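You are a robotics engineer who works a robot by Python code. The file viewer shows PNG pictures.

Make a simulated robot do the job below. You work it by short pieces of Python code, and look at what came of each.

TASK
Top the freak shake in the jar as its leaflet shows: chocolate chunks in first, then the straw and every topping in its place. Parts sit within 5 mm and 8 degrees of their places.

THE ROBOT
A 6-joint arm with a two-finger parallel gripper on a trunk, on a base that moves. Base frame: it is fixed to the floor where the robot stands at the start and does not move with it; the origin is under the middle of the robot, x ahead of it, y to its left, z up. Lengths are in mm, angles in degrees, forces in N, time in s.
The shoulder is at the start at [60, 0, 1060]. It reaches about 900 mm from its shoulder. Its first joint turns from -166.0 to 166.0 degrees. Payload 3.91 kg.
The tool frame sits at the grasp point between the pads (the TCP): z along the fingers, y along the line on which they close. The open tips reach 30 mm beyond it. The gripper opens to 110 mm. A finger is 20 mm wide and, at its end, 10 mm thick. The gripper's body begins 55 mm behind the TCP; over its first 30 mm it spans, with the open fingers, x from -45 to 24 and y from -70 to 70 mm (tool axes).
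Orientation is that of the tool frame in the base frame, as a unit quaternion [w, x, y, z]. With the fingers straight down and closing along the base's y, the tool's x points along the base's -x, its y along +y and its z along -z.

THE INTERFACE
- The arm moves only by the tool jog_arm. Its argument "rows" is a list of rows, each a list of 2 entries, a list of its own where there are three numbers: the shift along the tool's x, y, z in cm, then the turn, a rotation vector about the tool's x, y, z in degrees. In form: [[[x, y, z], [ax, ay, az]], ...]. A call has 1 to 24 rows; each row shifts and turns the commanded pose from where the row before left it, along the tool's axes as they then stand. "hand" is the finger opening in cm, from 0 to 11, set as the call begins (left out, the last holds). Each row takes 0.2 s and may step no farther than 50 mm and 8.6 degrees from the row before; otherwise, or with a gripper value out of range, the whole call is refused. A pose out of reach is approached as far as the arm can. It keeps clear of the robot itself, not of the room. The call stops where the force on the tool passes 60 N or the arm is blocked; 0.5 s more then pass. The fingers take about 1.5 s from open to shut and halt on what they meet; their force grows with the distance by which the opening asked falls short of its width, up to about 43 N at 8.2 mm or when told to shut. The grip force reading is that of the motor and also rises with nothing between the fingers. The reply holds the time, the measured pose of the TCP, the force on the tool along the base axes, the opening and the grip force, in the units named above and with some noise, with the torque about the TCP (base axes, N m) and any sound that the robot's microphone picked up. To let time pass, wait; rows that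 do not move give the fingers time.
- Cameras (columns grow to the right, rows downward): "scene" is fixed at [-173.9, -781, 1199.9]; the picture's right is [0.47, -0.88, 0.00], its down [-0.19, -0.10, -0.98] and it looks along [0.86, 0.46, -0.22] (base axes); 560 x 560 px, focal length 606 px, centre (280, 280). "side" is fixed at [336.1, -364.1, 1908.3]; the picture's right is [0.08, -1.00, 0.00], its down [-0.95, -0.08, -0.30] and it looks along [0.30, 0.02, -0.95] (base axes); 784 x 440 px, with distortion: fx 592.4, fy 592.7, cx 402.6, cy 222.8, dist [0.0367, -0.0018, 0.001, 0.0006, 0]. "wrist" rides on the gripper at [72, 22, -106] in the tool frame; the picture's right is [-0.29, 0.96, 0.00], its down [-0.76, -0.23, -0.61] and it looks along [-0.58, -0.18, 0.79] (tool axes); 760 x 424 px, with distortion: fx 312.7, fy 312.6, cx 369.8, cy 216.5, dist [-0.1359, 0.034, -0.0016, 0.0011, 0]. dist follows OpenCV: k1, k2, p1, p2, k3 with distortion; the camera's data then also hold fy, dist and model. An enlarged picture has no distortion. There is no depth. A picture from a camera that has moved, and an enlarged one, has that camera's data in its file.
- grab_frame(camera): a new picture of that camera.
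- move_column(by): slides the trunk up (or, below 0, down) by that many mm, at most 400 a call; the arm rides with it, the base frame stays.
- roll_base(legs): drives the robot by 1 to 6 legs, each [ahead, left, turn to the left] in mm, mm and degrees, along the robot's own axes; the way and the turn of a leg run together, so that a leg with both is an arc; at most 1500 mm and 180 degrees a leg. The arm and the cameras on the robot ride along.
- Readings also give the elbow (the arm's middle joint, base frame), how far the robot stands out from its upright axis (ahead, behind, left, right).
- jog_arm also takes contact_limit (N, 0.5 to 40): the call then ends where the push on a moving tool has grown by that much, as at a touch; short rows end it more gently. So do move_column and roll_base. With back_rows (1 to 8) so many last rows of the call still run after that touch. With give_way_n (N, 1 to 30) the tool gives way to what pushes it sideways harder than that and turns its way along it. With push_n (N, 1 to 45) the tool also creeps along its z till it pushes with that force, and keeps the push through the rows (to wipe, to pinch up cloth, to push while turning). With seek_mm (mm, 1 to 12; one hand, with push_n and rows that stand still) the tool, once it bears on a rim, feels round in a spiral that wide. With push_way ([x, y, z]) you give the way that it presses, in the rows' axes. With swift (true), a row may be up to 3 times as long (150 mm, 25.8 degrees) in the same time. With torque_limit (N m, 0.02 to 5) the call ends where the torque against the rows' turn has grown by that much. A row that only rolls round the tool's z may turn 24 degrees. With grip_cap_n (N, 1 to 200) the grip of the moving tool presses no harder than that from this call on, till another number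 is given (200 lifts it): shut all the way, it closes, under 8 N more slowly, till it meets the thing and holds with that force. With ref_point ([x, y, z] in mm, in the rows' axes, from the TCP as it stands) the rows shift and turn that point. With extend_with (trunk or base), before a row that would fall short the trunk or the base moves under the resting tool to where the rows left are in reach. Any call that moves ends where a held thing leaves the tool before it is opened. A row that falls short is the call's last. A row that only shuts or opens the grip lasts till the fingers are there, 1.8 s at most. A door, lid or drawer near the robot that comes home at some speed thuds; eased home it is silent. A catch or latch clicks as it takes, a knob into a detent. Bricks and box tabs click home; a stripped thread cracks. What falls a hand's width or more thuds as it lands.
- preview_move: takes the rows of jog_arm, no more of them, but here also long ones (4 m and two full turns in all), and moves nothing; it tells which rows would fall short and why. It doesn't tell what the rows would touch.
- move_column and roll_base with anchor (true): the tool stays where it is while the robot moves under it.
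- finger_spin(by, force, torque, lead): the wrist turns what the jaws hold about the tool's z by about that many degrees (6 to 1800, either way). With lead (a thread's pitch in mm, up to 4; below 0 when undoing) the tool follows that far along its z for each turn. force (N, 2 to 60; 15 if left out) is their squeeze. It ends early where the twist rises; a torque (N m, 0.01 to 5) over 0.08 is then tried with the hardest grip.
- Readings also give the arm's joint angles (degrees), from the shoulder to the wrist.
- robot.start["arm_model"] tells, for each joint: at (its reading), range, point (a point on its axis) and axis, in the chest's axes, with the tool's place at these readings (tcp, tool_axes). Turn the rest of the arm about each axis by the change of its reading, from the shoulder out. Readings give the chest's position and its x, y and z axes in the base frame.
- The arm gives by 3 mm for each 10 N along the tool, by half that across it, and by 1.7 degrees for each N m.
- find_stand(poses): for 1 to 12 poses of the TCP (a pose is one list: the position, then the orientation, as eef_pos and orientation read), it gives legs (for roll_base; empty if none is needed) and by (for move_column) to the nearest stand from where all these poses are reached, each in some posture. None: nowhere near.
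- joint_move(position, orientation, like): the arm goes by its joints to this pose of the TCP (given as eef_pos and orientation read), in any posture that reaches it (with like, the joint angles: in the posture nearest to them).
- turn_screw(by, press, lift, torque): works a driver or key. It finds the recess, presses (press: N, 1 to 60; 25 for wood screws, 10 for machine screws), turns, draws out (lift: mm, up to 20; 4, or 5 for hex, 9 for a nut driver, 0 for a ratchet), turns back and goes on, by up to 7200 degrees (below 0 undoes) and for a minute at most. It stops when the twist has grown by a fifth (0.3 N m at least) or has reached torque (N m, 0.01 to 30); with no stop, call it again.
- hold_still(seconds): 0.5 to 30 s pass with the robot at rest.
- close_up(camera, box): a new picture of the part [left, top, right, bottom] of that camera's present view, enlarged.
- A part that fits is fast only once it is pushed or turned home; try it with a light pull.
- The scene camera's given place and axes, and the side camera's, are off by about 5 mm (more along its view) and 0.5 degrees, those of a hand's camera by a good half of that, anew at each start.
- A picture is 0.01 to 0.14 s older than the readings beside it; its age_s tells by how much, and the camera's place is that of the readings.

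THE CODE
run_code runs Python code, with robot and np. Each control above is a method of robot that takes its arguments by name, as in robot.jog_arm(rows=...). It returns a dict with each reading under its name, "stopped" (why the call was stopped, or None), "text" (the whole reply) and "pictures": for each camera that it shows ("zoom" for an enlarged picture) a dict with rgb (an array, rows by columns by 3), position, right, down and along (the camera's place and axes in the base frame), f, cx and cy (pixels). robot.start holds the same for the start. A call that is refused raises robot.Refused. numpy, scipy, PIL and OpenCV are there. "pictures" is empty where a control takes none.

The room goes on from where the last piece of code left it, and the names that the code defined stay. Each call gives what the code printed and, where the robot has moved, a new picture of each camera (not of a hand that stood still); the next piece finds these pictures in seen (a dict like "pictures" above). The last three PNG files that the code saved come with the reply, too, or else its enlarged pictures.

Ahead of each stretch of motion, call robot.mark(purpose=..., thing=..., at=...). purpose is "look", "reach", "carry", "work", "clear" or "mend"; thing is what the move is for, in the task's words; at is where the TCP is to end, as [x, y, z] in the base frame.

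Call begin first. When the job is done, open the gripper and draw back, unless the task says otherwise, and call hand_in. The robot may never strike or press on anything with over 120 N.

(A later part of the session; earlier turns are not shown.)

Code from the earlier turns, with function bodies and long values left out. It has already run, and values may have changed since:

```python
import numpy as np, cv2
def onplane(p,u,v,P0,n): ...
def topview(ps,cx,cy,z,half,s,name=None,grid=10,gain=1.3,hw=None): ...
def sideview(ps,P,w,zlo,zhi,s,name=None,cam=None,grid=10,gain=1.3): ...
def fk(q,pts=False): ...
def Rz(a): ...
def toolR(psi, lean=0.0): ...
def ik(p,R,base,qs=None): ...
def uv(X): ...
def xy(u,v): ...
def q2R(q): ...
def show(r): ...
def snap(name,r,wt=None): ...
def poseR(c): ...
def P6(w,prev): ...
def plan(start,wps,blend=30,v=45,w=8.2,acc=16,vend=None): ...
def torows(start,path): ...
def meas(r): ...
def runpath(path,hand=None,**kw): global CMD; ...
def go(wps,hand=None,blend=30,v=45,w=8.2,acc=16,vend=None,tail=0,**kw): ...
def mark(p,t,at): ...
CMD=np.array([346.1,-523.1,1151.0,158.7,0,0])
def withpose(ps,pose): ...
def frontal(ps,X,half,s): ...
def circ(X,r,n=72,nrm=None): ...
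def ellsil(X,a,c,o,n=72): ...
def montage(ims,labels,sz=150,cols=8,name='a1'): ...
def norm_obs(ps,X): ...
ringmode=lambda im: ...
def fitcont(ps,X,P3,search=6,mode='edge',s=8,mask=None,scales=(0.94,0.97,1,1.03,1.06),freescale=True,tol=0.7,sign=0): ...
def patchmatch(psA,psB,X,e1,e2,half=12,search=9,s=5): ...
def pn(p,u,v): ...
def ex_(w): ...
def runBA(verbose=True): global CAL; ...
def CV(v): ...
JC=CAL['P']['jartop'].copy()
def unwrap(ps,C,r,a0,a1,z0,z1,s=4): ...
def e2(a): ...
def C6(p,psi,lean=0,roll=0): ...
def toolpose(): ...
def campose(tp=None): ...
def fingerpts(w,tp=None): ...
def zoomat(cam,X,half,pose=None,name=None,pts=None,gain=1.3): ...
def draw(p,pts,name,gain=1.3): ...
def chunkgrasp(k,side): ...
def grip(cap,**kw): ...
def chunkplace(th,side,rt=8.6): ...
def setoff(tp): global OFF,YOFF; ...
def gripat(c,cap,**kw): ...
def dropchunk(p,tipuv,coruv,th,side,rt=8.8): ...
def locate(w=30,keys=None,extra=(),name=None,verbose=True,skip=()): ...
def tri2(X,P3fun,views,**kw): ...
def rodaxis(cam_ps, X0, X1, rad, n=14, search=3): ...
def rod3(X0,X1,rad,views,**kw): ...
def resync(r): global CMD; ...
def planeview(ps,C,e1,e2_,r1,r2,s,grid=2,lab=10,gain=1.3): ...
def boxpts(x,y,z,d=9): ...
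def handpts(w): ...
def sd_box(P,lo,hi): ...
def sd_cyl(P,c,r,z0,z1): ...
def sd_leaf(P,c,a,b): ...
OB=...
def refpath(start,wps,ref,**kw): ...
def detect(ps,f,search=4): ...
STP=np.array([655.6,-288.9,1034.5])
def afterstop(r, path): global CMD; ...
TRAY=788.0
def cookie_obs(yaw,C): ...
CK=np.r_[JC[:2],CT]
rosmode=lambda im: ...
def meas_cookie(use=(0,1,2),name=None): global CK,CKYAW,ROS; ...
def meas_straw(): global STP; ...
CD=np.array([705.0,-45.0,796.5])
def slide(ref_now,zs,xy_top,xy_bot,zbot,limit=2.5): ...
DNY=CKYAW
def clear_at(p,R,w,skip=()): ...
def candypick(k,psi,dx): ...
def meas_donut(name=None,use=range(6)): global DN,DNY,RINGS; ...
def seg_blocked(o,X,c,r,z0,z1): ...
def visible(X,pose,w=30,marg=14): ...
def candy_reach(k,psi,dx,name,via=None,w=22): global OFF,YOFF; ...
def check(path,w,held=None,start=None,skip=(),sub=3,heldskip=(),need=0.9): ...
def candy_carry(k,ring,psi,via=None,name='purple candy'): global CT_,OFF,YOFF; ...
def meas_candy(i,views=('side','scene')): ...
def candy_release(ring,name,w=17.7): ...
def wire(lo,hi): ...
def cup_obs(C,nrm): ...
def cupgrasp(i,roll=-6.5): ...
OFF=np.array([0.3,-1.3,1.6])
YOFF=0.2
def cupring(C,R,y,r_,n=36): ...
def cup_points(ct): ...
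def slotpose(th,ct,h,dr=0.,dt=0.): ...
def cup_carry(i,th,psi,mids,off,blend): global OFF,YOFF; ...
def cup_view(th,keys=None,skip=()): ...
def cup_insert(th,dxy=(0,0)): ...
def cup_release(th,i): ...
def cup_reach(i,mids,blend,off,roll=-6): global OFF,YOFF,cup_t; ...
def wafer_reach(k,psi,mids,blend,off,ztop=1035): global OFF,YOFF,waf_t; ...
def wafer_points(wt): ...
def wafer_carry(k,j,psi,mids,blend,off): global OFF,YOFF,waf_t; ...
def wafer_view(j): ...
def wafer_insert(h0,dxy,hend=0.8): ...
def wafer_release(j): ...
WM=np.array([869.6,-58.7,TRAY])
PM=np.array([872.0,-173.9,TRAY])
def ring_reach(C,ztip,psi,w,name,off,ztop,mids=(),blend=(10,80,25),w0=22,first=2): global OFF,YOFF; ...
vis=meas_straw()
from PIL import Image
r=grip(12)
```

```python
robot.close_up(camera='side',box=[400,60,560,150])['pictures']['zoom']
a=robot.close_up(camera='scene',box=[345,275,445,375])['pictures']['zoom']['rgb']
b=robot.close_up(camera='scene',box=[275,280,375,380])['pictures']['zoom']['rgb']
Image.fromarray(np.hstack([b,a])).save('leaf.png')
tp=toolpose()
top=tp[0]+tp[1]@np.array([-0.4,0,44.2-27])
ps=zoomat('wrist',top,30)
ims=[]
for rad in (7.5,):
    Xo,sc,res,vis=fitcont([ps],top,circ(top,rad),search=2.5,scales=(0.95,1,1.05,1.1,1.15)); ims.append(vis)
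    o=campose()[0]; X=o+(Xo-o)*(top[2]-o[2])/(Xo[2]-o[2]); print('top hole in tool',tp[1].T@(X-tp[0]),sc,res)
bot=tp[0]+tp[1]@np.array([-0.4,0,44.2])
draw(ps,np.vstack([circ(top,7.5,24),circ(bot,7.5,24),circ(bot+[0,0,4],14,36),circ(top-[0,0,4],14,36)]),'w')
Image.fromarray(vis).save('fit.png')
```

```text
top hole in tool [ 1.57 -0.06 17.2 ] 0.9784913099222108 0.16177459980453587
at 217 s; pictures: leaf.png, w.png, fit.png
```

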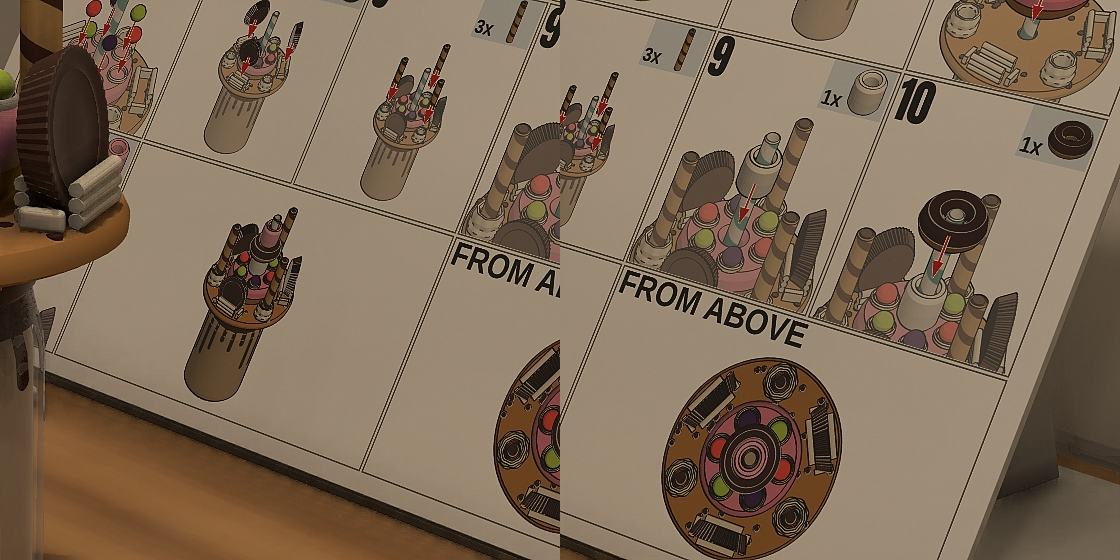

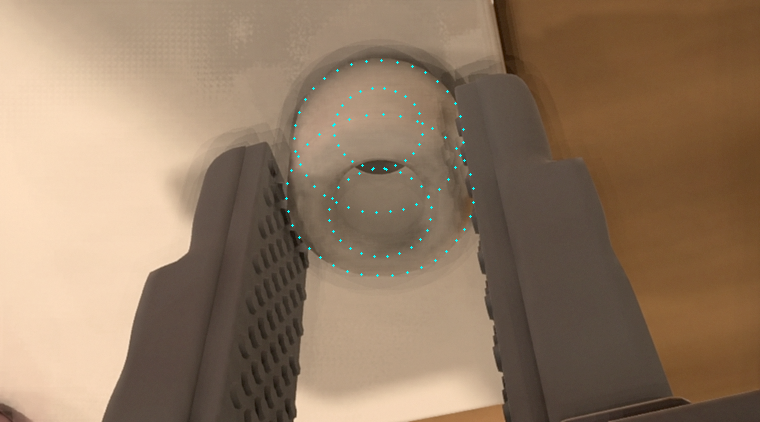

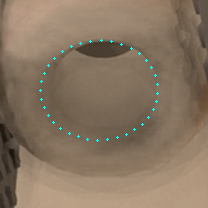

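```python
def cylpts(r,z0,z1,x=0,n=16):
    a=np.linspace(0,2*np.pi,n,endpoint=False)
    return np.vstack([np.c_[x+r*np.cos(a),r*np.sin(a),0*a+z] for z in np.linspace(z0,z1,4)]+[[[x,0,z1]]])
REF=np.array([-0.2,0,44.2]); HELD=cylpts(14,17.2,44.2,-0.2)
OB.pop('wm')
p0=CMD.copy(); OFF=np.array([0.4,-1.4,1.5]); YOFF=-0.15
psi=159.0
g=STP+[0,0,11]-toolR(psi)@REF
d=g-p0[:3]; d[2]=0; d/=np.linalg.norm(d)
wps=[[p0[0],p0[1],p0[2]+60],[p0[0]+90*d[0],p0[1]+90*d[1],1085],C6(g+[0,0,22],psi),C6(g,psi)]
path=plan(CMD,wps,blend=[30,110,18],vend=8)
try:
    check(path,28,held=HELD,heldskip=('tray',),need=2)
    print(np.array(path))
except AssertionError as e: print(e)
```

```text
rows 15 joint margin 38 {('hand', 'tray'): (18.5, 0), ('held', 'straw'): (11.0, 14)}
[[ 868.6   -56.5   843.21  159.15    0.      0.  ]
 [ 868.36  -56.76  870.76  159.15    0.      0.  ]
 [ 862.14  -63.53  910.98  159.15    0.      0.  ]
 [ 849.77  -76.99  950.91  159.15    0.      0.  ]
 [ 837.25  -90.62  990.75  159.15    0.      0.  ]
 [ 821.78 -107.4  1028.18  159.15    0.      0.  ]
 [ 800.84 -130.05 1059.29  159.15    0.      0.  ]
 [ 775.18 -157.73 1081.52  159.15    0.      0.  ]
 [ 746.65 -188.47 1094.27  159.15    0.      0.  ]
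 [ 717.54 -219.8  1099.86  159.15    0.      0.  ]
 [ 692.75 -246.48 1103.95  159.15    0.      0.  ]
 [ 673.11 -267.62 1107.19  159.15    0.      0.  ]
 [ 658.84 -282.98 1106.27  159.15    0.      0.  ]
 [ 654.87 -287.25 1094.37  159.15    0.      0.  ]
 [ 654.82 -287.3  1088.2   159.15    0.      0.  ]]
at 217 s; pictures: none, as the robot has not moved
```

```python
mark('carry','white marshmallow',g-[0,0,11+109-25])
r=runpath(path)
tp=locate(28,name='a3'); setoff(tp)
print('straw top in tool',tp[1].T@(STP-tp[0]))
bot=tp[0]+tp[1]@REF
zoomat('wrist',STP+[0,0,10],32,name='w',pts=np.vstack([circ(STP,6,16),circ(bot+[0,0,4],14,36),circ(bot+[0,0,24],7.5,24)]))
zoomat('scene',STP+[0,0,10],45,name='s',pts=np.vstack([circ(STP,6,16),circ(bot+[0,0,4],14,24)]))
```

```text
t 220.3 rows 15 cmd [ 654.82 -287.3  1088.2   159.15    0.      0.  ] err [ 2.08 -2.    2.2 ] [-0.05  0.36 -0.13] F [0.5, -0.9, -0.9] T [0.0, 0.01, -0.02] grip 28.0 9.4 stop None []
locate n 5 d [-0.05 -0.2  -0.35  0.02  0.11 -0.08] sd [0.71 0.69 0.44 0.11 0.12 0.06] res {'P9': 0.07, 'P12': 0.11, 'P16': 0.08, 'P17': 0.06, 'bush': 0.05}
OFF [ 0.35 -1.6   1.15] -0.23
straw top in tool [-0.28  0.23 54.85]
at 220 s; pictures: scene, wrist, side, a3.png, w.png, s.png
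```

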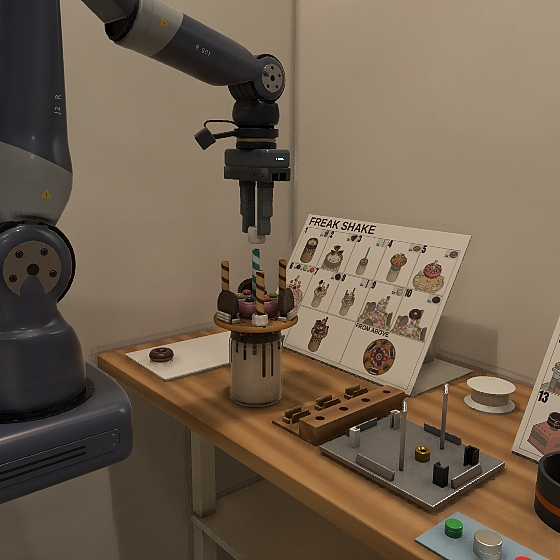

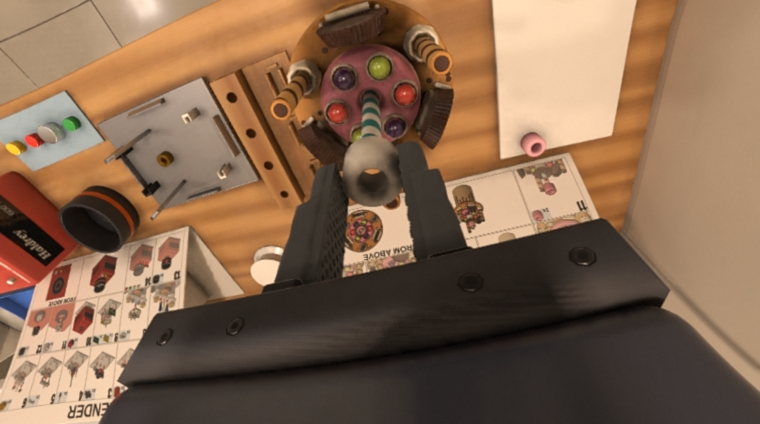

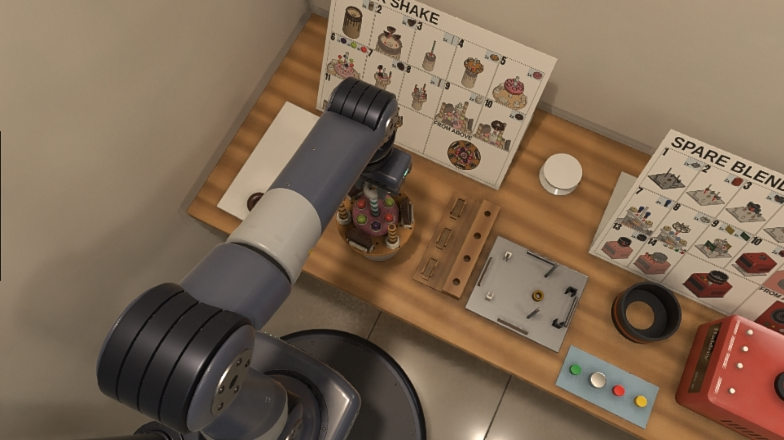

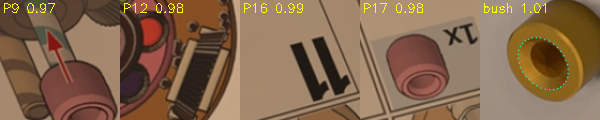

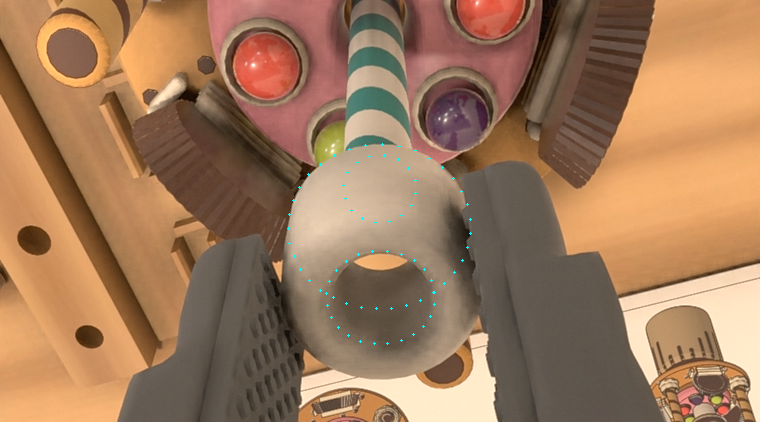

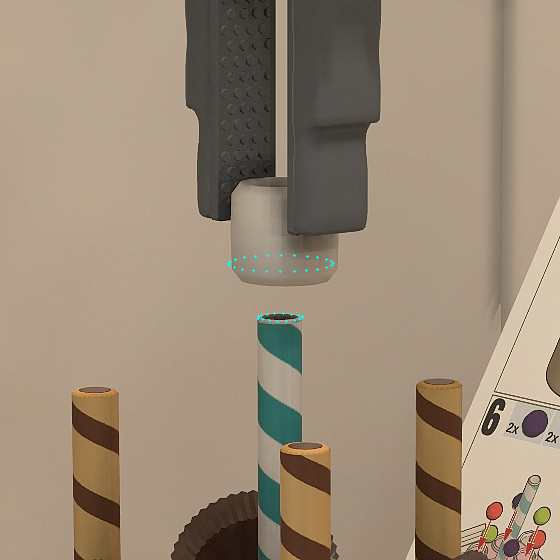

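```python
vs=[[zoomat('scene',STP+[0,0,5],45) for _ in range(2)],[zoomat('wrist',STP+[0,0,0],45) for _ in range(2)]]
print('straw'); S0_,S1_=rod3(STP-[0,0,45],STP-[0,0,16],6,vs,n=6)
print(S0_-JC,S1_-JC)
print('straw top scene',rodaxis(vs[0],STP-[0,0,20],STP-[0,0,2],6,n=4))
print('marsh scene',rodaxis(vs[0],bot+[0,0,4],bot+[0,0,11],14,n=3))
# outline in the wrist view: lower outer edge
o=campose()[0]
for zz,rad in ((3.5,14),):
    X=bot+[0,0,zz]; P=circ(X,rad); dirc=(o-X)[:2]/np.linalg.norm((o-X)[:2]); m=((P-X)[:,:2]@dirc)>5
    Xo,sc,res,vis=fitcont(vs[1],X,P,search=2,mask=m,scales=(1,),freescale=False); Xw=o+(Xo-o)*(X[2]-o[2])/(Xo[2]-o[2]); print('near rim',tp[1].T@(Xw-tp[0]),Xw-STP,res)
X=bot+[0,0,24]; Xo,sc,res,vis2=fitcont(vs[1],X,circ(X,7.5),search=2,scales=(1,)); Xw=o+(Xo-o)*(X[2]-o[2])/(Xo[2]-o[2]); print('hole',tp[1].T@(Xw-tp[0]),Xw-STP,sc,res)
montage([vis,vis2],['a','b'],300,2,'m')
zoomat('side',STP,30,name='sd',pts=np.vstack([circ(STP,6,16),circ(bot+[0,0,4],14,24)]))
```

```text
straw
 rod [-0.51  0.86  0.  ] 0.3 0.22 0.03
 rod [ 0.6  0.8 -0. ] -0.27 -0.11 0.11
[-0.02 -0.25 74.78] [  0.21  -0.21 103.78]
straw top scene (array([-0.51,  0.86,  0.  ]), np.float64(0.2213154162620416), np.float64(0.31755521681278015), np.float64(0.02943531653740801))
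marsh scene (array([-0.51,  0.86,  0.  ]), np.float64(-1.061654785014864), np.float64(-1.061654785014864), np.float64(0.018345214985134195))
near rim [-0.34  0.03 40.7 ] [ 0.02 -0.21 14.15] 0.03697082769320242
hole [-0.45  0.12 20.2 ] [ 0.19 -0.18 34.65] 0.9513816494754014 0.14066903177684065
at 220 s; pictures: m.png, sd.png
```

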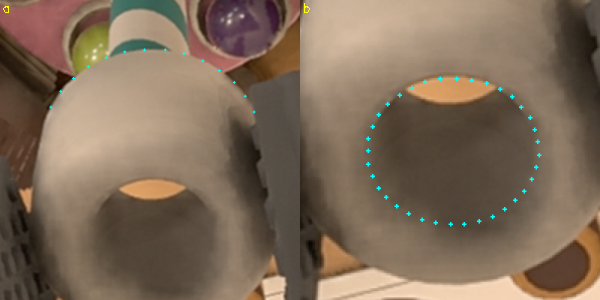

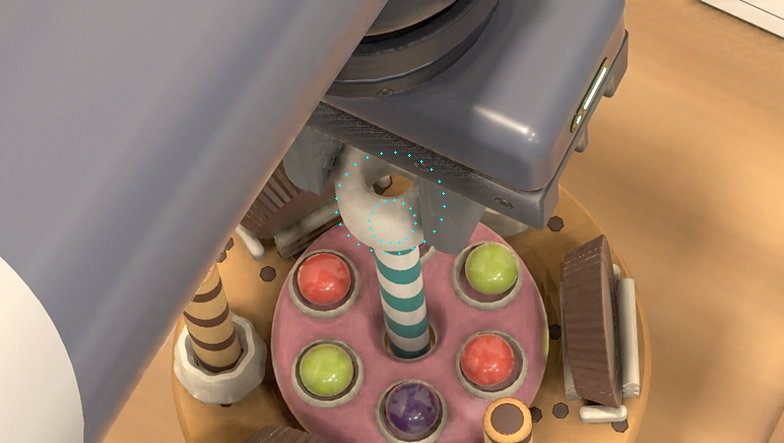

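```python
ps=[zoomat('side',STP+[0,0,10],20) for _ in range(3)]
o=CAL['side'][0]
X=bot+[0,0,3.5]; P=circ(X,14); dirc=(o-X)[:2]/np.linalg.norm((o-X)[:2]); ang=np.degrees(np.arctan2((P-X)[:,1],(P-X)[:,0]))%360
m=(ang>105)&(ang<225)
Xo,sc,res,vis=fitcont(ps,X,P,search=2.5,mask=m,scales=(1,),freescale=False); Xw=o+(Xo-o)*(X[2]-o[2])/(Xo[2]-o[2]); print('near rim',Xw-STP,res)
print('straw',rodaxis(ps,STP-[0,0,60],STP-[0,0,28],6,n=4))
Image.fromarray(cv2.resize(vis,None,fx=2,fy=2,interpolation=cv2.INTER_CUBIC)).save('m.png')
p=zoomat('scene',STP+[0,0,12],22,name='s',pts=np.vstack([circ(STP,6,16),circ(bot+[0,0,4],14,24),circ(bot+[0,0,27],11,24)]))
```

```text
near rim [ 0.8  -0.84 14.15] 0.04354236592065118
straw (array([-0.23,  0.97,  0.  ]), np.float64(0.22849965855763163), np.float64(-0.08604857281170317), np.float64(0.12068147107883329))
at 220 s; pictures: m.png, s.png
```

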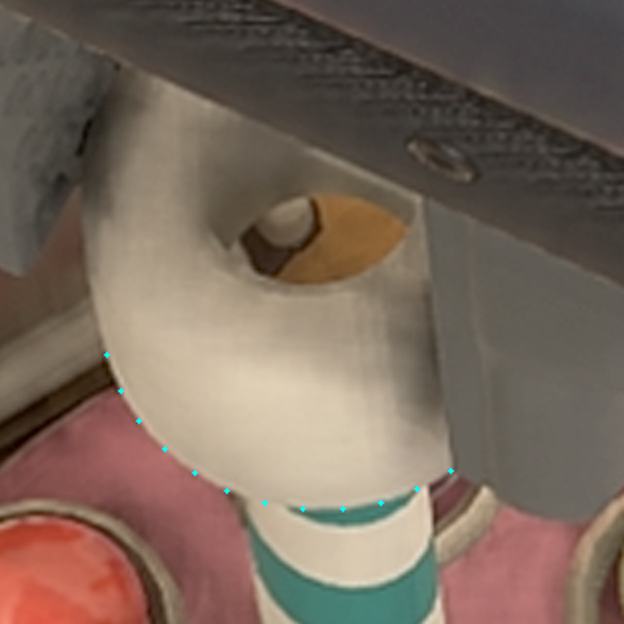

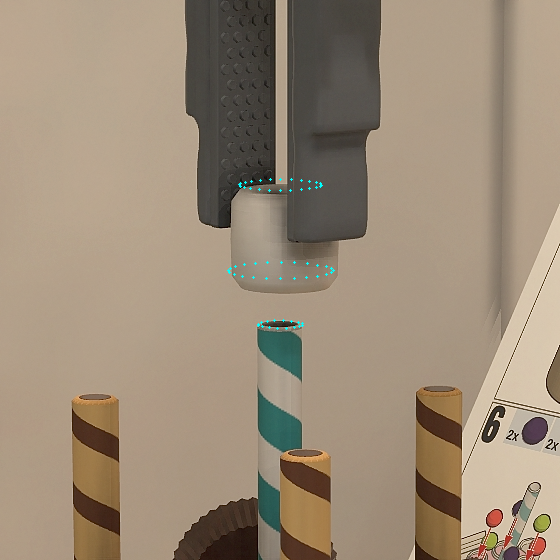

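```python
ref_now=np.r_[STP[:2]+[1.0,-0.95],bot[2]]
print(DNY, [np.round(R_-CK,1) for R_ in RINGS], ref_now)
for h in (26,25,24,23):
    c=CMD.copy(); c[:2]+=np.array([655.0,-288.7])-ref_now[:2]; c[2]+=CK[2]+h-ref_now[2]
    for w in (28,35):
        try: print(h,w,end=' '); check([c],w,start=c,skip=('straw',),need=-9)
        except AssertionError as e: print(e)
# candy tops seen from the scene camera
zoomat('scene',CK+[0,0,35],40,name='s',pts=np.vstack([circ(np.r_[R_[:2],CK[2]+37],1.5,6) for R_ in RINGS]+[circ(CK+[0,0,25],14,24)]))
```

```text
-112.35238221598667 [array([-10.1, -25.2,  28.2]), array([ 16.5, -21.7,  28.2]), array([26.8,  3.2, 28.2]), array([10.3, 24.5, 28.2]), array([-16.3,  20.9,  28.2]), array([-26.5,  -4. ,  28.2])] [ 656.41 -289.72 1045.15]
26 28 rows 1 joint margin 50 {('hand', 'donut'): (10.8, 0), ('hand', 'c2'): (12.8, 0), ('hand', 'c1'): (12.1, 0), ('hand', 'c4'): (9.4, 0), ('hand', 'c5'): (8.8, 0), ('hand', 'c0'): (5.2, 0), ('hand', 'c3'): (4.9, 0), ('hand', 'pw2'): (16.4, 0), ('hand', 'pw1'): (15.2, 0)}
26 35 rows 1 joint margin 50 {('hand', 'donut'): (10.8, 0), ('hand', 'c2'): (13.3, 0), ('hand', 'c1'): (12.2, 0), ('hand', 'c4'): (9.9, 0), ('hand', 'c5'): (9.3, 0), ('hand', 'c0'): (4.7, 0), ('hand', 'c3'): (4.7, 0), ('hand', 'pw2'): (14.1, 0), ('hand', 'pw1'): (12.6, 0)}
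25 28 rows 1 joint margin 50 {('hand', 'donut'): (9.8, 0), ('hand', 'c2'): (12.0, 0), ('hand', 'c1'): (11.3, 0), ('hand', 'c4'): (8.4, 0), ('hand', 'c5'): (7.8, 0), ('hand', 'c0'): (3.9, 0), ('hand', 'c3'): (3.6, 0), ('hand', 'pw2'): (16.4, 0), ('hand', 'pw1'): (15.2, 0)}
25 35 rows 1 joint margin 50 {('hand', 'donut'): (9.8, 0), ('hand', 'c2'): (12.5, 0), ('hand', 'c1'): (11.4, 0), ('hand', 'c4'): (9.0, 0), ('hand', 'c5'): (8.4, 0), ('hand', 'c0'): (3.3, 0), ('hand', 'c3'): (3.4, 0), ('hand', 'pw2'): (14.1, 0), ('hand', 'pw1'): (12.6, 0)}
24 28 rows 1 joint margin 50 {('hand', 'donut'): (8.8, 0), ('hand', 'c2'): (11.3, 0), ('hand', 'c1'): (10.6, 0), ('hand', 'c4'): (7.6, 0), ('hand', 'c5'): (6.9, 0), ('hand', 'c0'): (2.6, 0), ('hand', 'c3'): (2.2, 0), ('hand', 'pw2'): (16.4, 0), ('hand', 'pw1'): (15.2, 0)}
24 35 rows 1 joint margin 50 {('hand', 'donut'): (8.8, 0), ('hand', 'c2'): (11.8, 0), ('hand', 'c1'): (10.7, 0), ('hand', 'c4'): (8.2, 0), ('hand', 'c5'): (7.5, 0), ('hand', 'c0'): (2.0, 0), ('hand', 'c3'): (2.0, 0), ('hand', 'pw2'): (14.1, 0), ('hand', 'pw1'): (12.6, 0)}
23 28 rows 1 joint margin 50 {('hand', 'donut'): (7.8, 0), ('hand', 'c2'): (10.6, 0), ('hand', 'c1'): (9.9, 0), ('hand', 'c4'): (6.8, 0), ('hand', 'c5'): (6.1, 0), ('hand', 'c0'): (1.4, 0), ('hand', 'c3'): (0.9, 0), ('hand', 'pw2'): (16.4, 0), ('hand', 'pw1'): (15.2, 0)}
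23 35 rows 1 joint margin 50 {('hand', 'donut'): (7.8, 0), ('hand', 'c2'): (11.2, 0), ('hand', 'c1'): (10.0, 0), ('hand', 'c4'): (7.4, 0), ('hand', 'c5'): (6.7, 0), ('hand', 'c0'): (0.7, 0), ('hand', 'c3'): (0.7, 0), ('hand', 'pw2'): (14.1, 0), ('hand', 'pw1'): (12.6, 0)}
at 220 s; pictures: s.png
```

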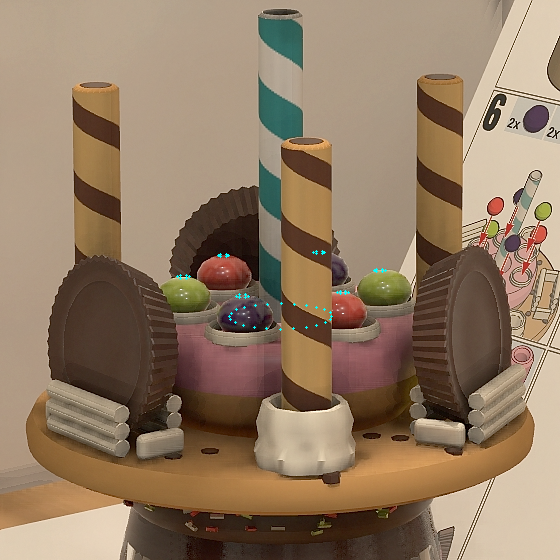

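```python
zb=CK[2]+24.0
zs=[1040.5,1036,1032,1027.5,1022.5]+list(np.arange(1012.5,955,-10))+[957,953.5,951.3,zb]
mark('carry','white marshmallow',np.r_[655,-288.7,zb+44.2])
r,path=slide(ref_now,zs,STP[:2]+[-0.1,0.1],[655.0,-288.7],zb,limit=2.5)
tp=locate(28,name='a3'); setoff(tp)
bot=tp[0]+tp[1]@np.array([-1.5,0,44.2]); print('bottom',bot-CK)
zoomat('wrist',bot+[0,0,15],40,name='w')
zoomat('scene',CK+[0,0,45],45,name='s')
```

```text
t 225.1 rows 15 cmd [ 653.41 -286.28  992.64  159.15    0.      0.  ] err [ 1.69 -0.82  3.96] [-0.07  0.25 -0.13] F [0.7, 0.9, 0.8] T [0.0, -0.04, -0.01] grip 28.1 9.3 stop stopped in row 15: the force on the tool changed by as much as was asked; the commanded pose now lies on the row's line, as far along as the tool got []
clock: 225.1
eef_pos: [655.1, -287.1, 996.6]
orientation: [-0.002, 0.182, 0.983, -0.001]
force: [0.7, 0.9, 0.8]
wrist_torque: [0.0, -0.04, -0.01]
grip_width: 28.1
grasp_force: 9.3
joint angles: [-1.2, 21.8, 0.0, 101.0, -0.1, 57.4, 1.1]
elbow: [404.6, -193.9, 1408.5]
joints allow a turn about the tool's z of: [170.0, -170.0]
trunk travel left (down, up): [-500.0, 90.0]
robot x, y, heading: [250.0, -138.3, -21.1]
stands out: [479.0, 296.0, 296.0, 296.0]
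chest position: [248.2, -137.9, 1059.6]
chest axes: [[0.9321, -0.3623, -0.0005], [0.3623, 0.9321, -0.0005], [0.0006, 0.0003, 1.0]]
stopped in row 15: the force on the tool changed by as much as was asked; the commanded pose now lies on the row's line, as far along as the tool got
locate n 1 d [ 0.2  -0.03  0.02 -0.   -0.01  0.04] sd [1.16 1.32 1.22 0.16 0.19 0.21] res {'bush': 0.01}
OFF [ 0.55 -1.63  1.17] -0.18
bottom [ 0.57  0.13 26.48]
at 225 s; pictures: scene, wrist, side, a3.png, w.png, s.png
```

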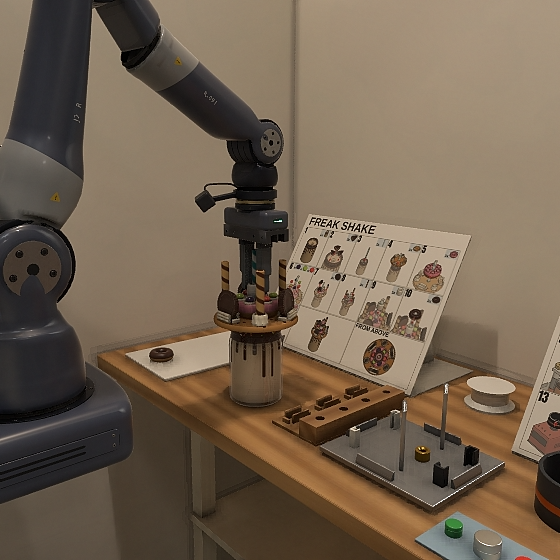

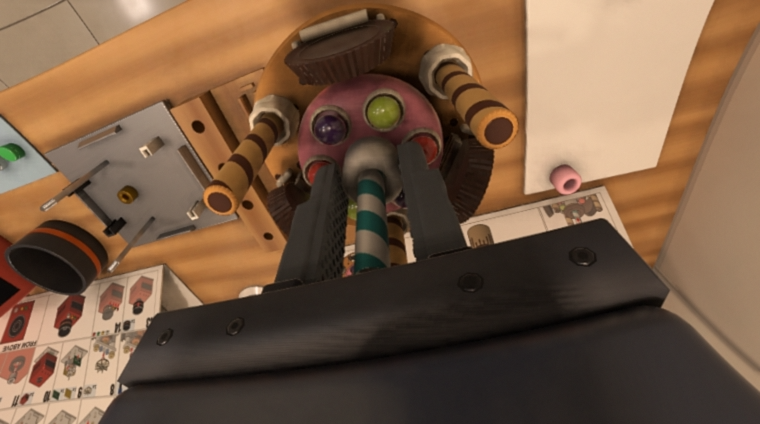

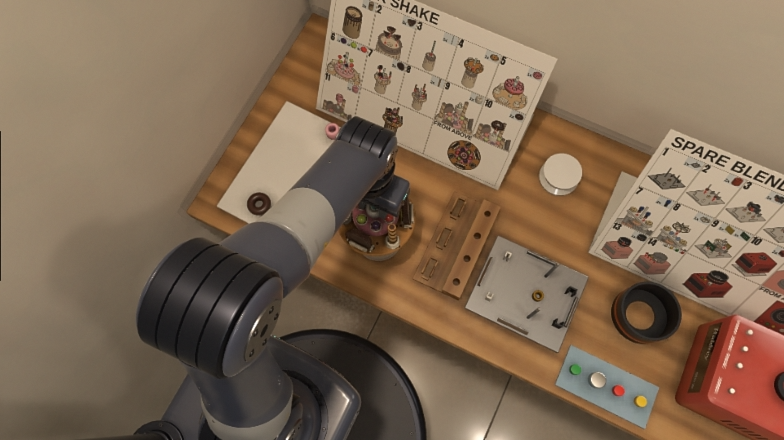

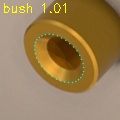

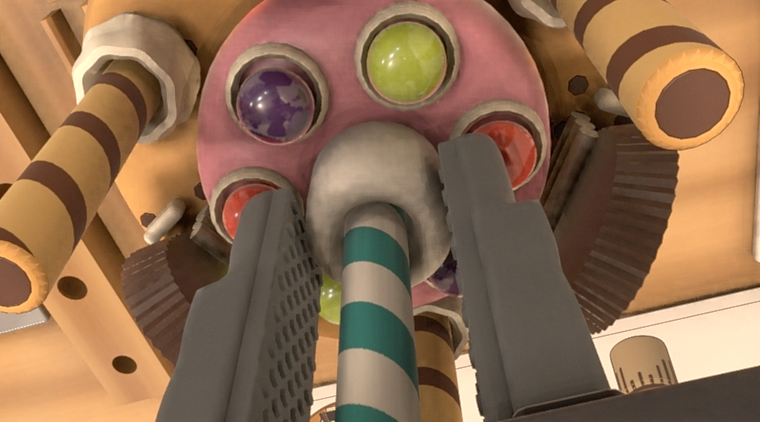

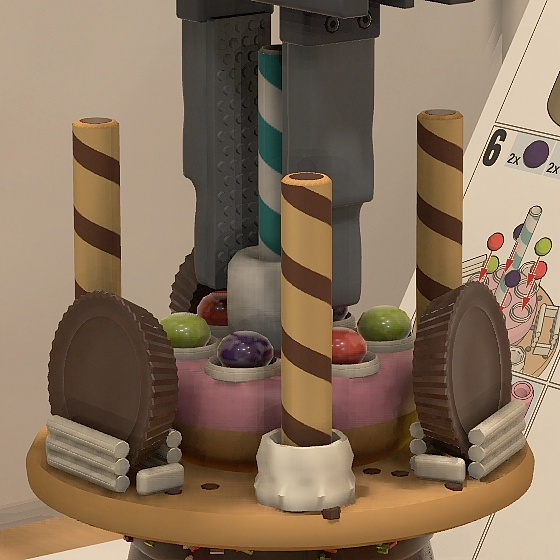

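```python
def cyl_obs(c,r,z0,z1):
    def f(P):
        dr=np.linalg.norm(P[:,:2]-np.array(c)[:2],axis=1)-r; dz=np.maximum(z0-P[:,2],P[:,2]-z1)
        return np.where((dr>0)&(dz>0),np.hypot(dr,dz),np.maximum(dr,dz))
    return f
print(CD if 'CD' in globals() else None)
# measure the chocolate donut with the side camera, which sees it now
o=CAL['side'][0]; X=np.array([705.0,-45.0,796.5]); ps=[zoomat('side',X,35) for _ in range(2)]
Xo,sc,res,vis=fitcont(ps,X,circ(X,24),search=3); Xw=o+(Xo-o)*(X[2]-o[2])/(Xo[2]-o[2]); print('cd',Xw,sc,res)
Image.fromarray(vis).save('m.png')
zoomat('scene',X,35,name='s',pts=circ(Xw,24,24),gain=2)
# dry run of the reach
sv=(OFF.copy(),YOFF); OFF=np.array([0.6,-2,1.6]); g=np.r_[Xw[:2],TRAY+3.5+30]; p0=CMD.copy(); psi=157
d=g-p0[:3]; d[2]=0; d/=np.linalg.norm(d)
wps=[[p0[0],p0[1],1090]]+[C6([g[0]-15*d[0],g[1]-15*d[1],1040],psi),C6(g+[0,0,55],psi),C6(g,psi)]
path=plan(CMD,wps,blend=[12,110,25],vend=8)
try: check(path,60,need=2); print(np.array(path))
except AssertionError as e: print(e)
OFF,YOFF=sv
```

```text
[705.  -45.  796.5]
cd [706.16 -43.87 796.5 ] 0.9664798986028368 0.08891124102151685
rows 16 joint margin 43 {('hand', 'straw'): (17.0, 4), ('hand', 'tray'): (3.5, 15), ('hand', 'cd'): (4.5, 14), ('hand', 'donut'): (15.7, 0), ('hand', 'c0'): (11.5, 0), ('hand', 'c3'): (11.6, 0), ('hand', 'pc1'): (9.6, 0), ('hand', 'pc2'): (8.8, 0), ('hand', 'pw2'): (10.4, 0), ('hand', 'pw1'): (7.4, 0)}
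[[ 653.42 -286.28 1007.03  159.15    0.      0.  ]
 [ 653.42 -286.28 1033.6   159.15    0.      0.  ]
 [ 653.42 -286.28 1073.8   159.15    0.      0.  ]
 [ 660.04 -255.19 1083.02  158.88    0.      0.  ]
 [ 668.81 -214.05 1073.78  158.53    0.      0.  ]
 [ 677.57 -172.92 1064.54  158.18    0.      0.  ]
 [ 686.24 -132.22 1053.58  157.83    0.      0.  ]
 [ 694.28  -94.5  1034.72  157.52    0.      0.  ]
 [ 700.61  -64.85 1004.54  157.28    0.      0.  ]
 [ 703.76  -50.16  964.54  157.19    0.      0.  ]
 [ 704.62  -46.17  922.84  157.18    0.      0.  ]
 [ 705.28  -43.15  887.71  157.18    0.      0.  ]
 [ 705.54  -41.96  859.79  157.18    0.      0.  ]
 [ 705.56  -41.87  839.17  157.18    0.      0.  ]
 [ 705.56  -41.87  825.88  157.18    0.      0.  ]
 [ 705.56  -41.87  819.9   157.18    0.      0.  ]]
at 225 s; pictures: m.png, s.png
```

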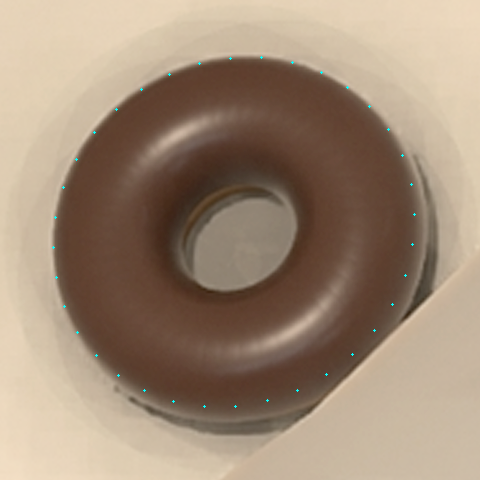

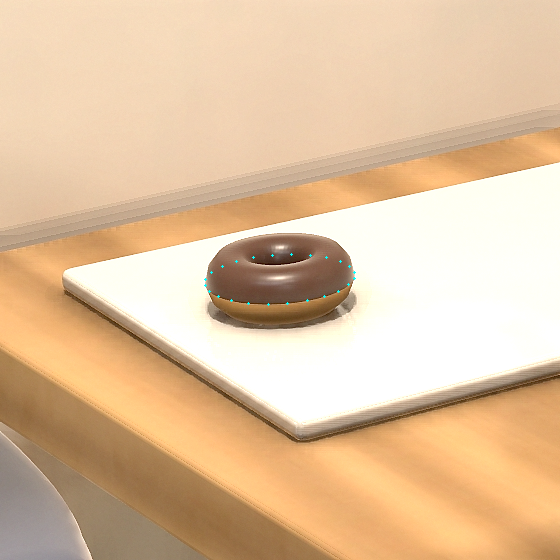

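```python
mark('clear','white marshmallow',CMD[:3]+[0,0,100])
r=runpath([CMD.copy()],hand=36)
zoomat('scene',CK+[0,0,45],45,name='s')
OB['wmp']=cyl_obs([655.2,-288.7],14,CK[2]+25,CK[2]+52.5)
CD=np.array([705.0,-45.0,796.5])
OFF=np.array([0.6,-2,1.6]); YOFF=-0.2; g=np.r_[CD[:2],TRAY+3.5+30]; p0=CMD.copy(); psi=157
d=g-p0[:3]; d[2]=0; d/=np.linalg.norm(d)
wps=[[p0[0],p0[1],1098]]+[C6([g[0]-15*d[0],g[1]-15*d[1],1045],psi),C6(g+[0,0,55],psi),C6(g,psi)]
path=plan(CMD,wps,blend=[18,110,25],vend=8); check(path,60,need=2)
mark('reach','chocolate donut',g)
r=runpath(path,hand=60)
tp=locate(60,name='a3'); setoff(tp); print('part in tool',tp[1].T@(CD-tp[0]))
zoomat('wrist',CD,45,name='w',pts=circ(CD,24,36))
```

```text
t 225.9 rows 1 cmd [ 653.42 -286.28  995.1   159.15    0.      0.  ] err [ 1.28 -1.12  1.1 ] [-0.07  0.25 -0.13] F [-0.4, -0.2, 0.4] T [0.02, 0.01, -0.01] grip 35.9 0.1 stop None [('mean force', [0.21, 0.0, 0.74])]
rows 16 joint margin 42 {('hand', 'tray'): (3.5, 15), ('hand', 'cd'): (6.0, 14), ('hand', 'donut'): (15.8, 0), ('hand', 'c0'): (11.6, 0), ('hand', 'c3'): (11.7, 0), ('hand', 'pc1'): (9.6, 0), ('hand', 'pc2'): (8.8, 0), ('hand', 'pw2'): (10.4, 0), ('hand', 'pw1'): (7.4, 0), ('hand', 'wmp'): (16.0, 0)}
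t 229.6 rows 16 cmd [704.4 -43.  819.9 157.2   0.    0. ] err [0.6 0.3 1.1] [-0.02 -0.11  0.2 ] F [-0.3, -0.1, -0.4] T [-0.01, 0.01, -0.02] grip 59.9 0.0 stop None []
locate n 0 d [0. 0. 0. 0. 0. 0.] sd [1.5 1.5 1.5 0.2 0.2 0.3] res {}
OFF [ 0.6 -2.   1.6] -0.2
part in tool [ 0.  0. 25.]
at 230 s; pictures: scene, wrist, side, s.png, w.png
```

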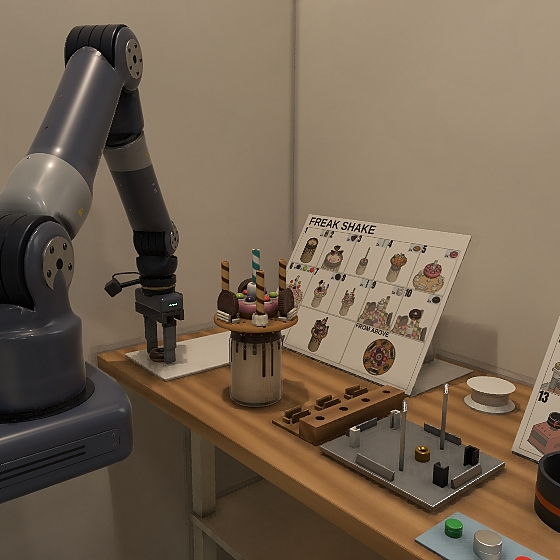

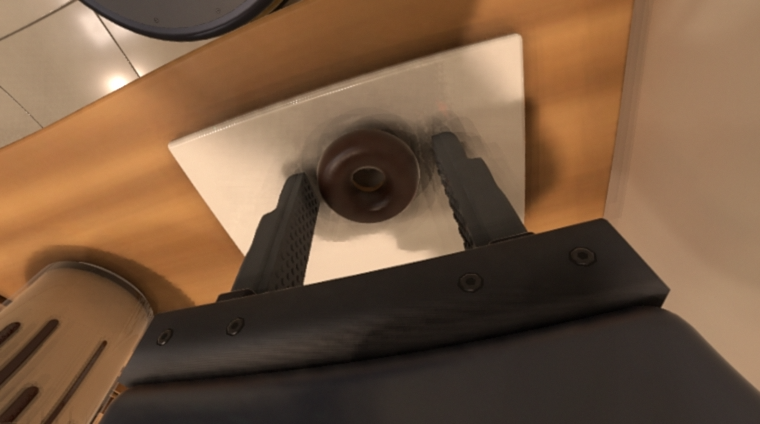

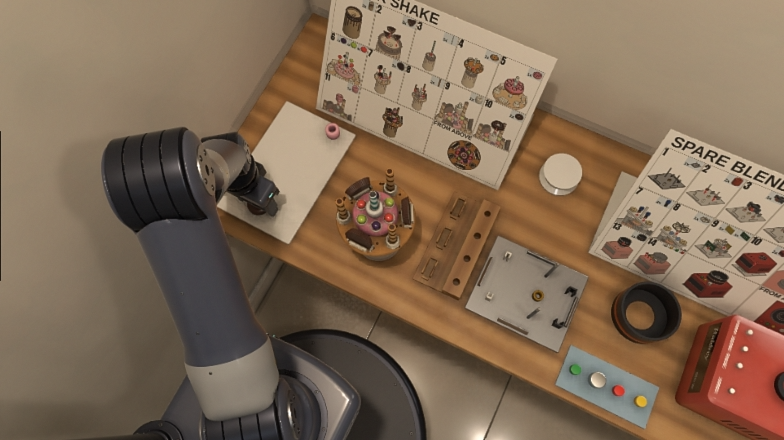

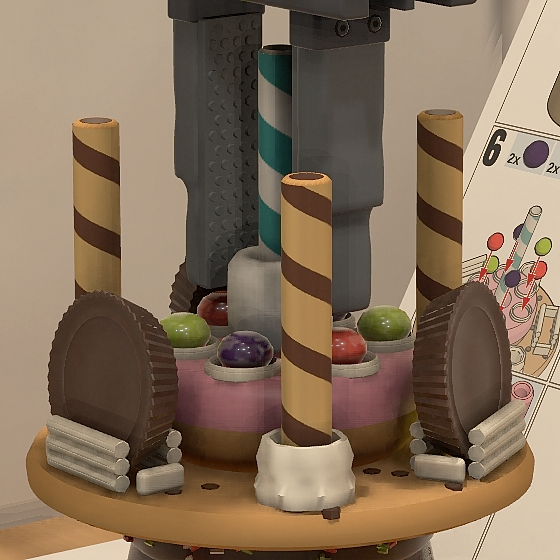

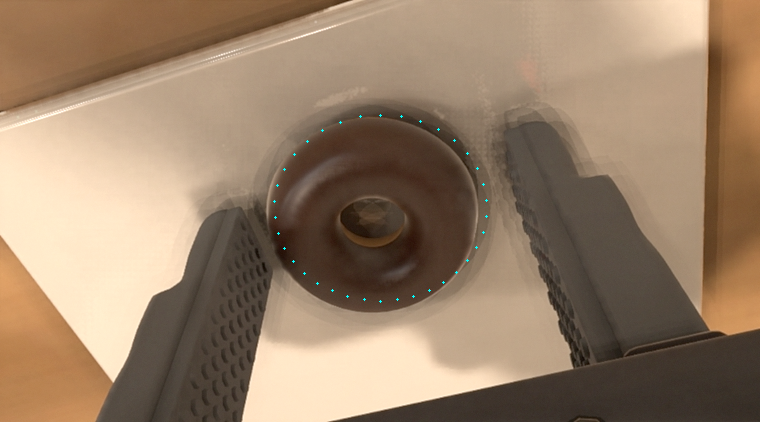

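```python
vis=meas_straw()
zoomat('scene',CD+[0,0,5],35,name='s',pts=np.vstack([circ(CD,24,24)]),gain=2)
a=zoomat('scene',CK+[0,0,45],45,name='s2',pts=np.vstack([circ(np.r_[655.2,-288.7,CK[2]+52],10.5,16),circ(np.r_[655.2,-288.7,CK[2]+29],14,16)]))
zoomat('side',CK+[0,0,45],50,name='sd',pts=circ(np.r_[655.2,-288.7,CK[2]+49],14,24))
tp=toolpose(); ps=[zoomat('wrist',CD,40)]
X=CD+[0,0,1]; Xo,sc,res,vis=fitcont(ps,X,circ(X,7.5),search=4,scales=(0.9,1)); o=campose()[0]; Xw=o+(Xo-o)*(X[2]-o[2])/(Xo[2]-o[2]); print(tp[1].T@(Xw-tp[0]),sc,res)
```

```text
straw top [  0.52  -0.29 119.78] scene lateral 0.17 0.04 0.998
[-0.04 -1.75 24.  ] 0.9102613069744585 0.13411343851564592
at 230 s; pictures: s.png, s2.png, sd.png
```

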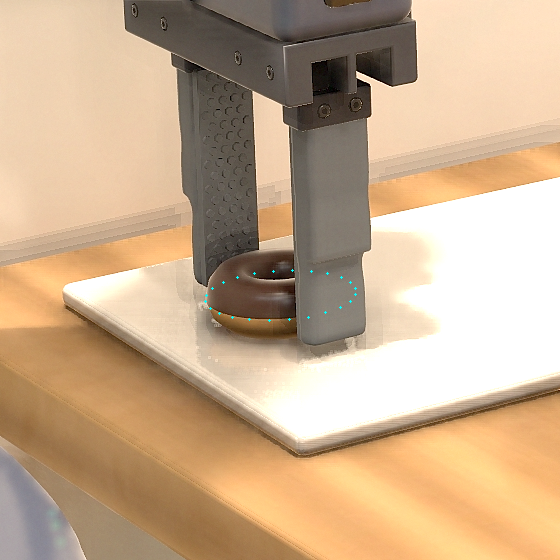

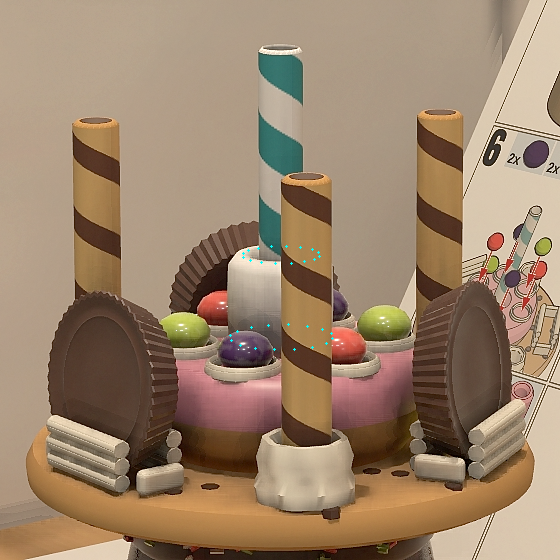

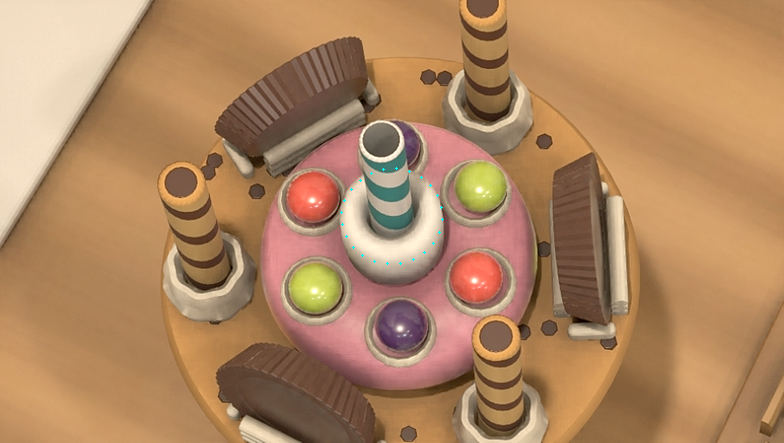

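```python
r=grip(12)
tp=toolpose()
Xc=tp[0]+tp[1]@np.array([-1,0,25.0])
zoomat('wrist',Xc,40,name='w',pts=circ(Xc,24,36))
zoomat('scene',CD+[0,0,5],35,name='s',gain=2)
```

```text
t 231.5 rows 1 cmd [704.4 -43.  819.9 157.2   0.    0. ] err [0.5 0.6 0.9] [-0.05 -0.22  0.2 ] F [-0.4, 1.1, 0.5] T [0.02, 0.05, 0.03] grip 46.5 11.5 stop None [('mean force', [0.03, -0.09, 0.12])]
at 232 s; pictures: scene, wrist, side, w.png, s.png
```

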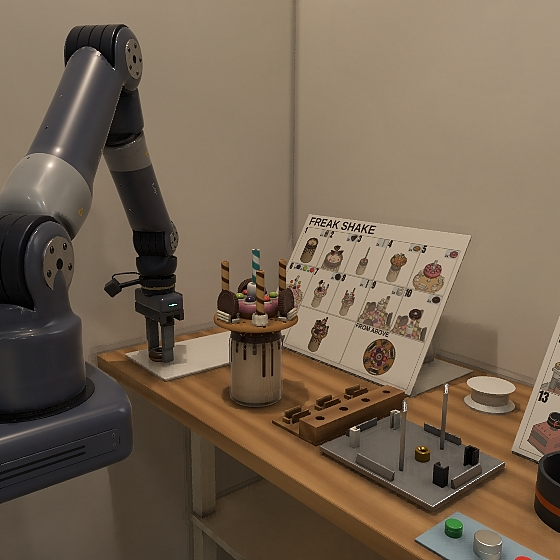

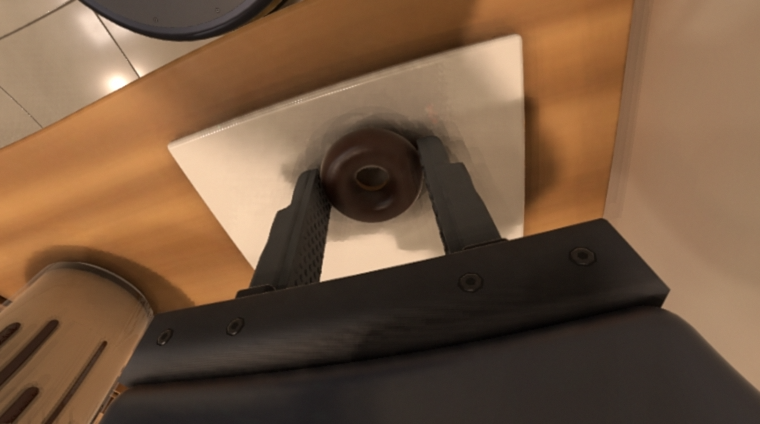

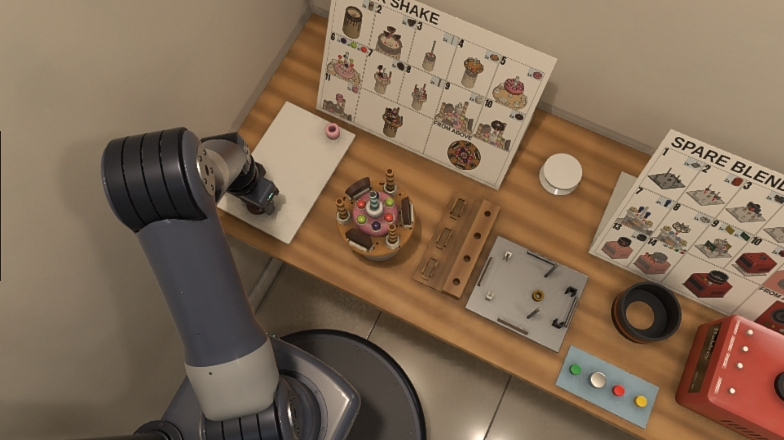

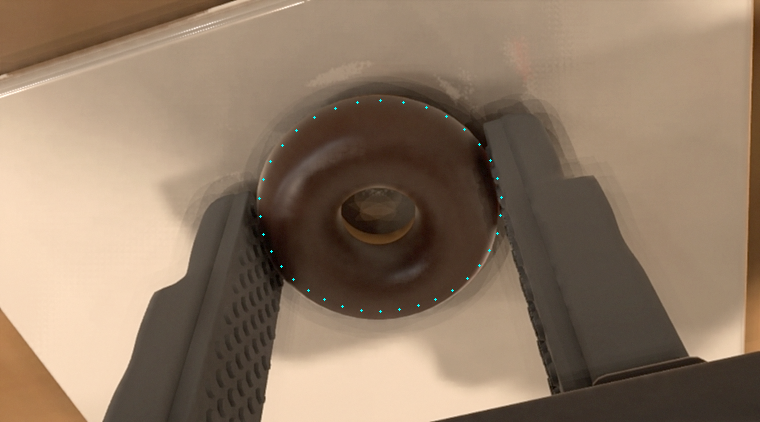

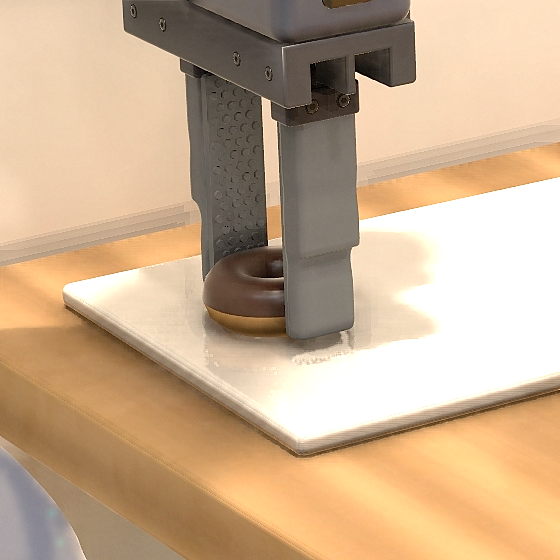

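```python
REF=np.array([-1.6,0,33.5]); HELD=cylpts(24,16.5,33.5,-1.6)
OB.pop('cd')
p0=CMD.copy(); OFF=np.array([0.4,-1.6,1.2]); YOFF=-0.2
psi=157.0
g=STP+[0,0,12]-toolR(psi)@REF
d=g-p0[:3]; d[2]=0; d/=np.linalg.norm(d)
wps=[[p0[0],p0[1],p0[2]+60],[p0[0]+45*d[0],p0[1]+45*d[1],1085],C6(g+[0,0,22],psi),C6(g,psi)]
path=plan(CMD,wps,blend=[30,110,18],vend=8)
check(path,46.5,held=HELD,heldskip=('tray',),need=2)
mark('carry','chocolate donut',np.r_[655,-288.7,CK[2]+52+33.5])
r=runpath(path)
tp=locate(46.5,name='a3'); setoff(tp)
print('straw top in tool',tp[1].T@(STP-tp[0]))
bot=tp[0]+tp[1]@REF
zoomat('wrist',STP+[0,0,10],36,name='w',pts=np.vstack([circ(STP,6,16),circ(bot+[0,0,8.5],24,36)]))
zoomat('scene',STP+[0,0,10],45,name='s',pts=np.vstack([circ(STP,6,16),circ(bot+[0,0,8.5],24,24)]))
zoomat('side',STP+[0,0,10],30,name='sd',pts=np.vstack([circ(STP,6,16),circ(bot+[0,0,8.5],24,24)]))
```

```text
rows 14 joint margin 40 {('hand', 'tray'): (7.3, 0), ('held', 'straw'): (12.0, 13)}
t 234.8 rows 14 cmd [ 653.56 -286.55 1078.8   157.2     0.      0.  ] err [ 0.04 -1.35  2.2 ] [0.  0.  0.2] F [-0.5, -0.2, -0.8] T [-0.03, 0.01, 0.01] grip 46.4 11.5 stop None []
locate n 5 d [ 0.29  0.15  0.94 -0.04 -0.05  0.36] sd [0.61 0.64 0.44 0.1  0.11 0.05] res {'P9': 0.02, 'P12': 0.03, 'P13': 0.01, 'P16': 0.02, 'bush': 0.02}
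OFF [ 0.69 -1.45  2.14] 0.16
straw top in tool [-1.34 -0.24 46.44]
at 235 s; pictures: scene, wrist, side, w.png, s.png, sd.png
```

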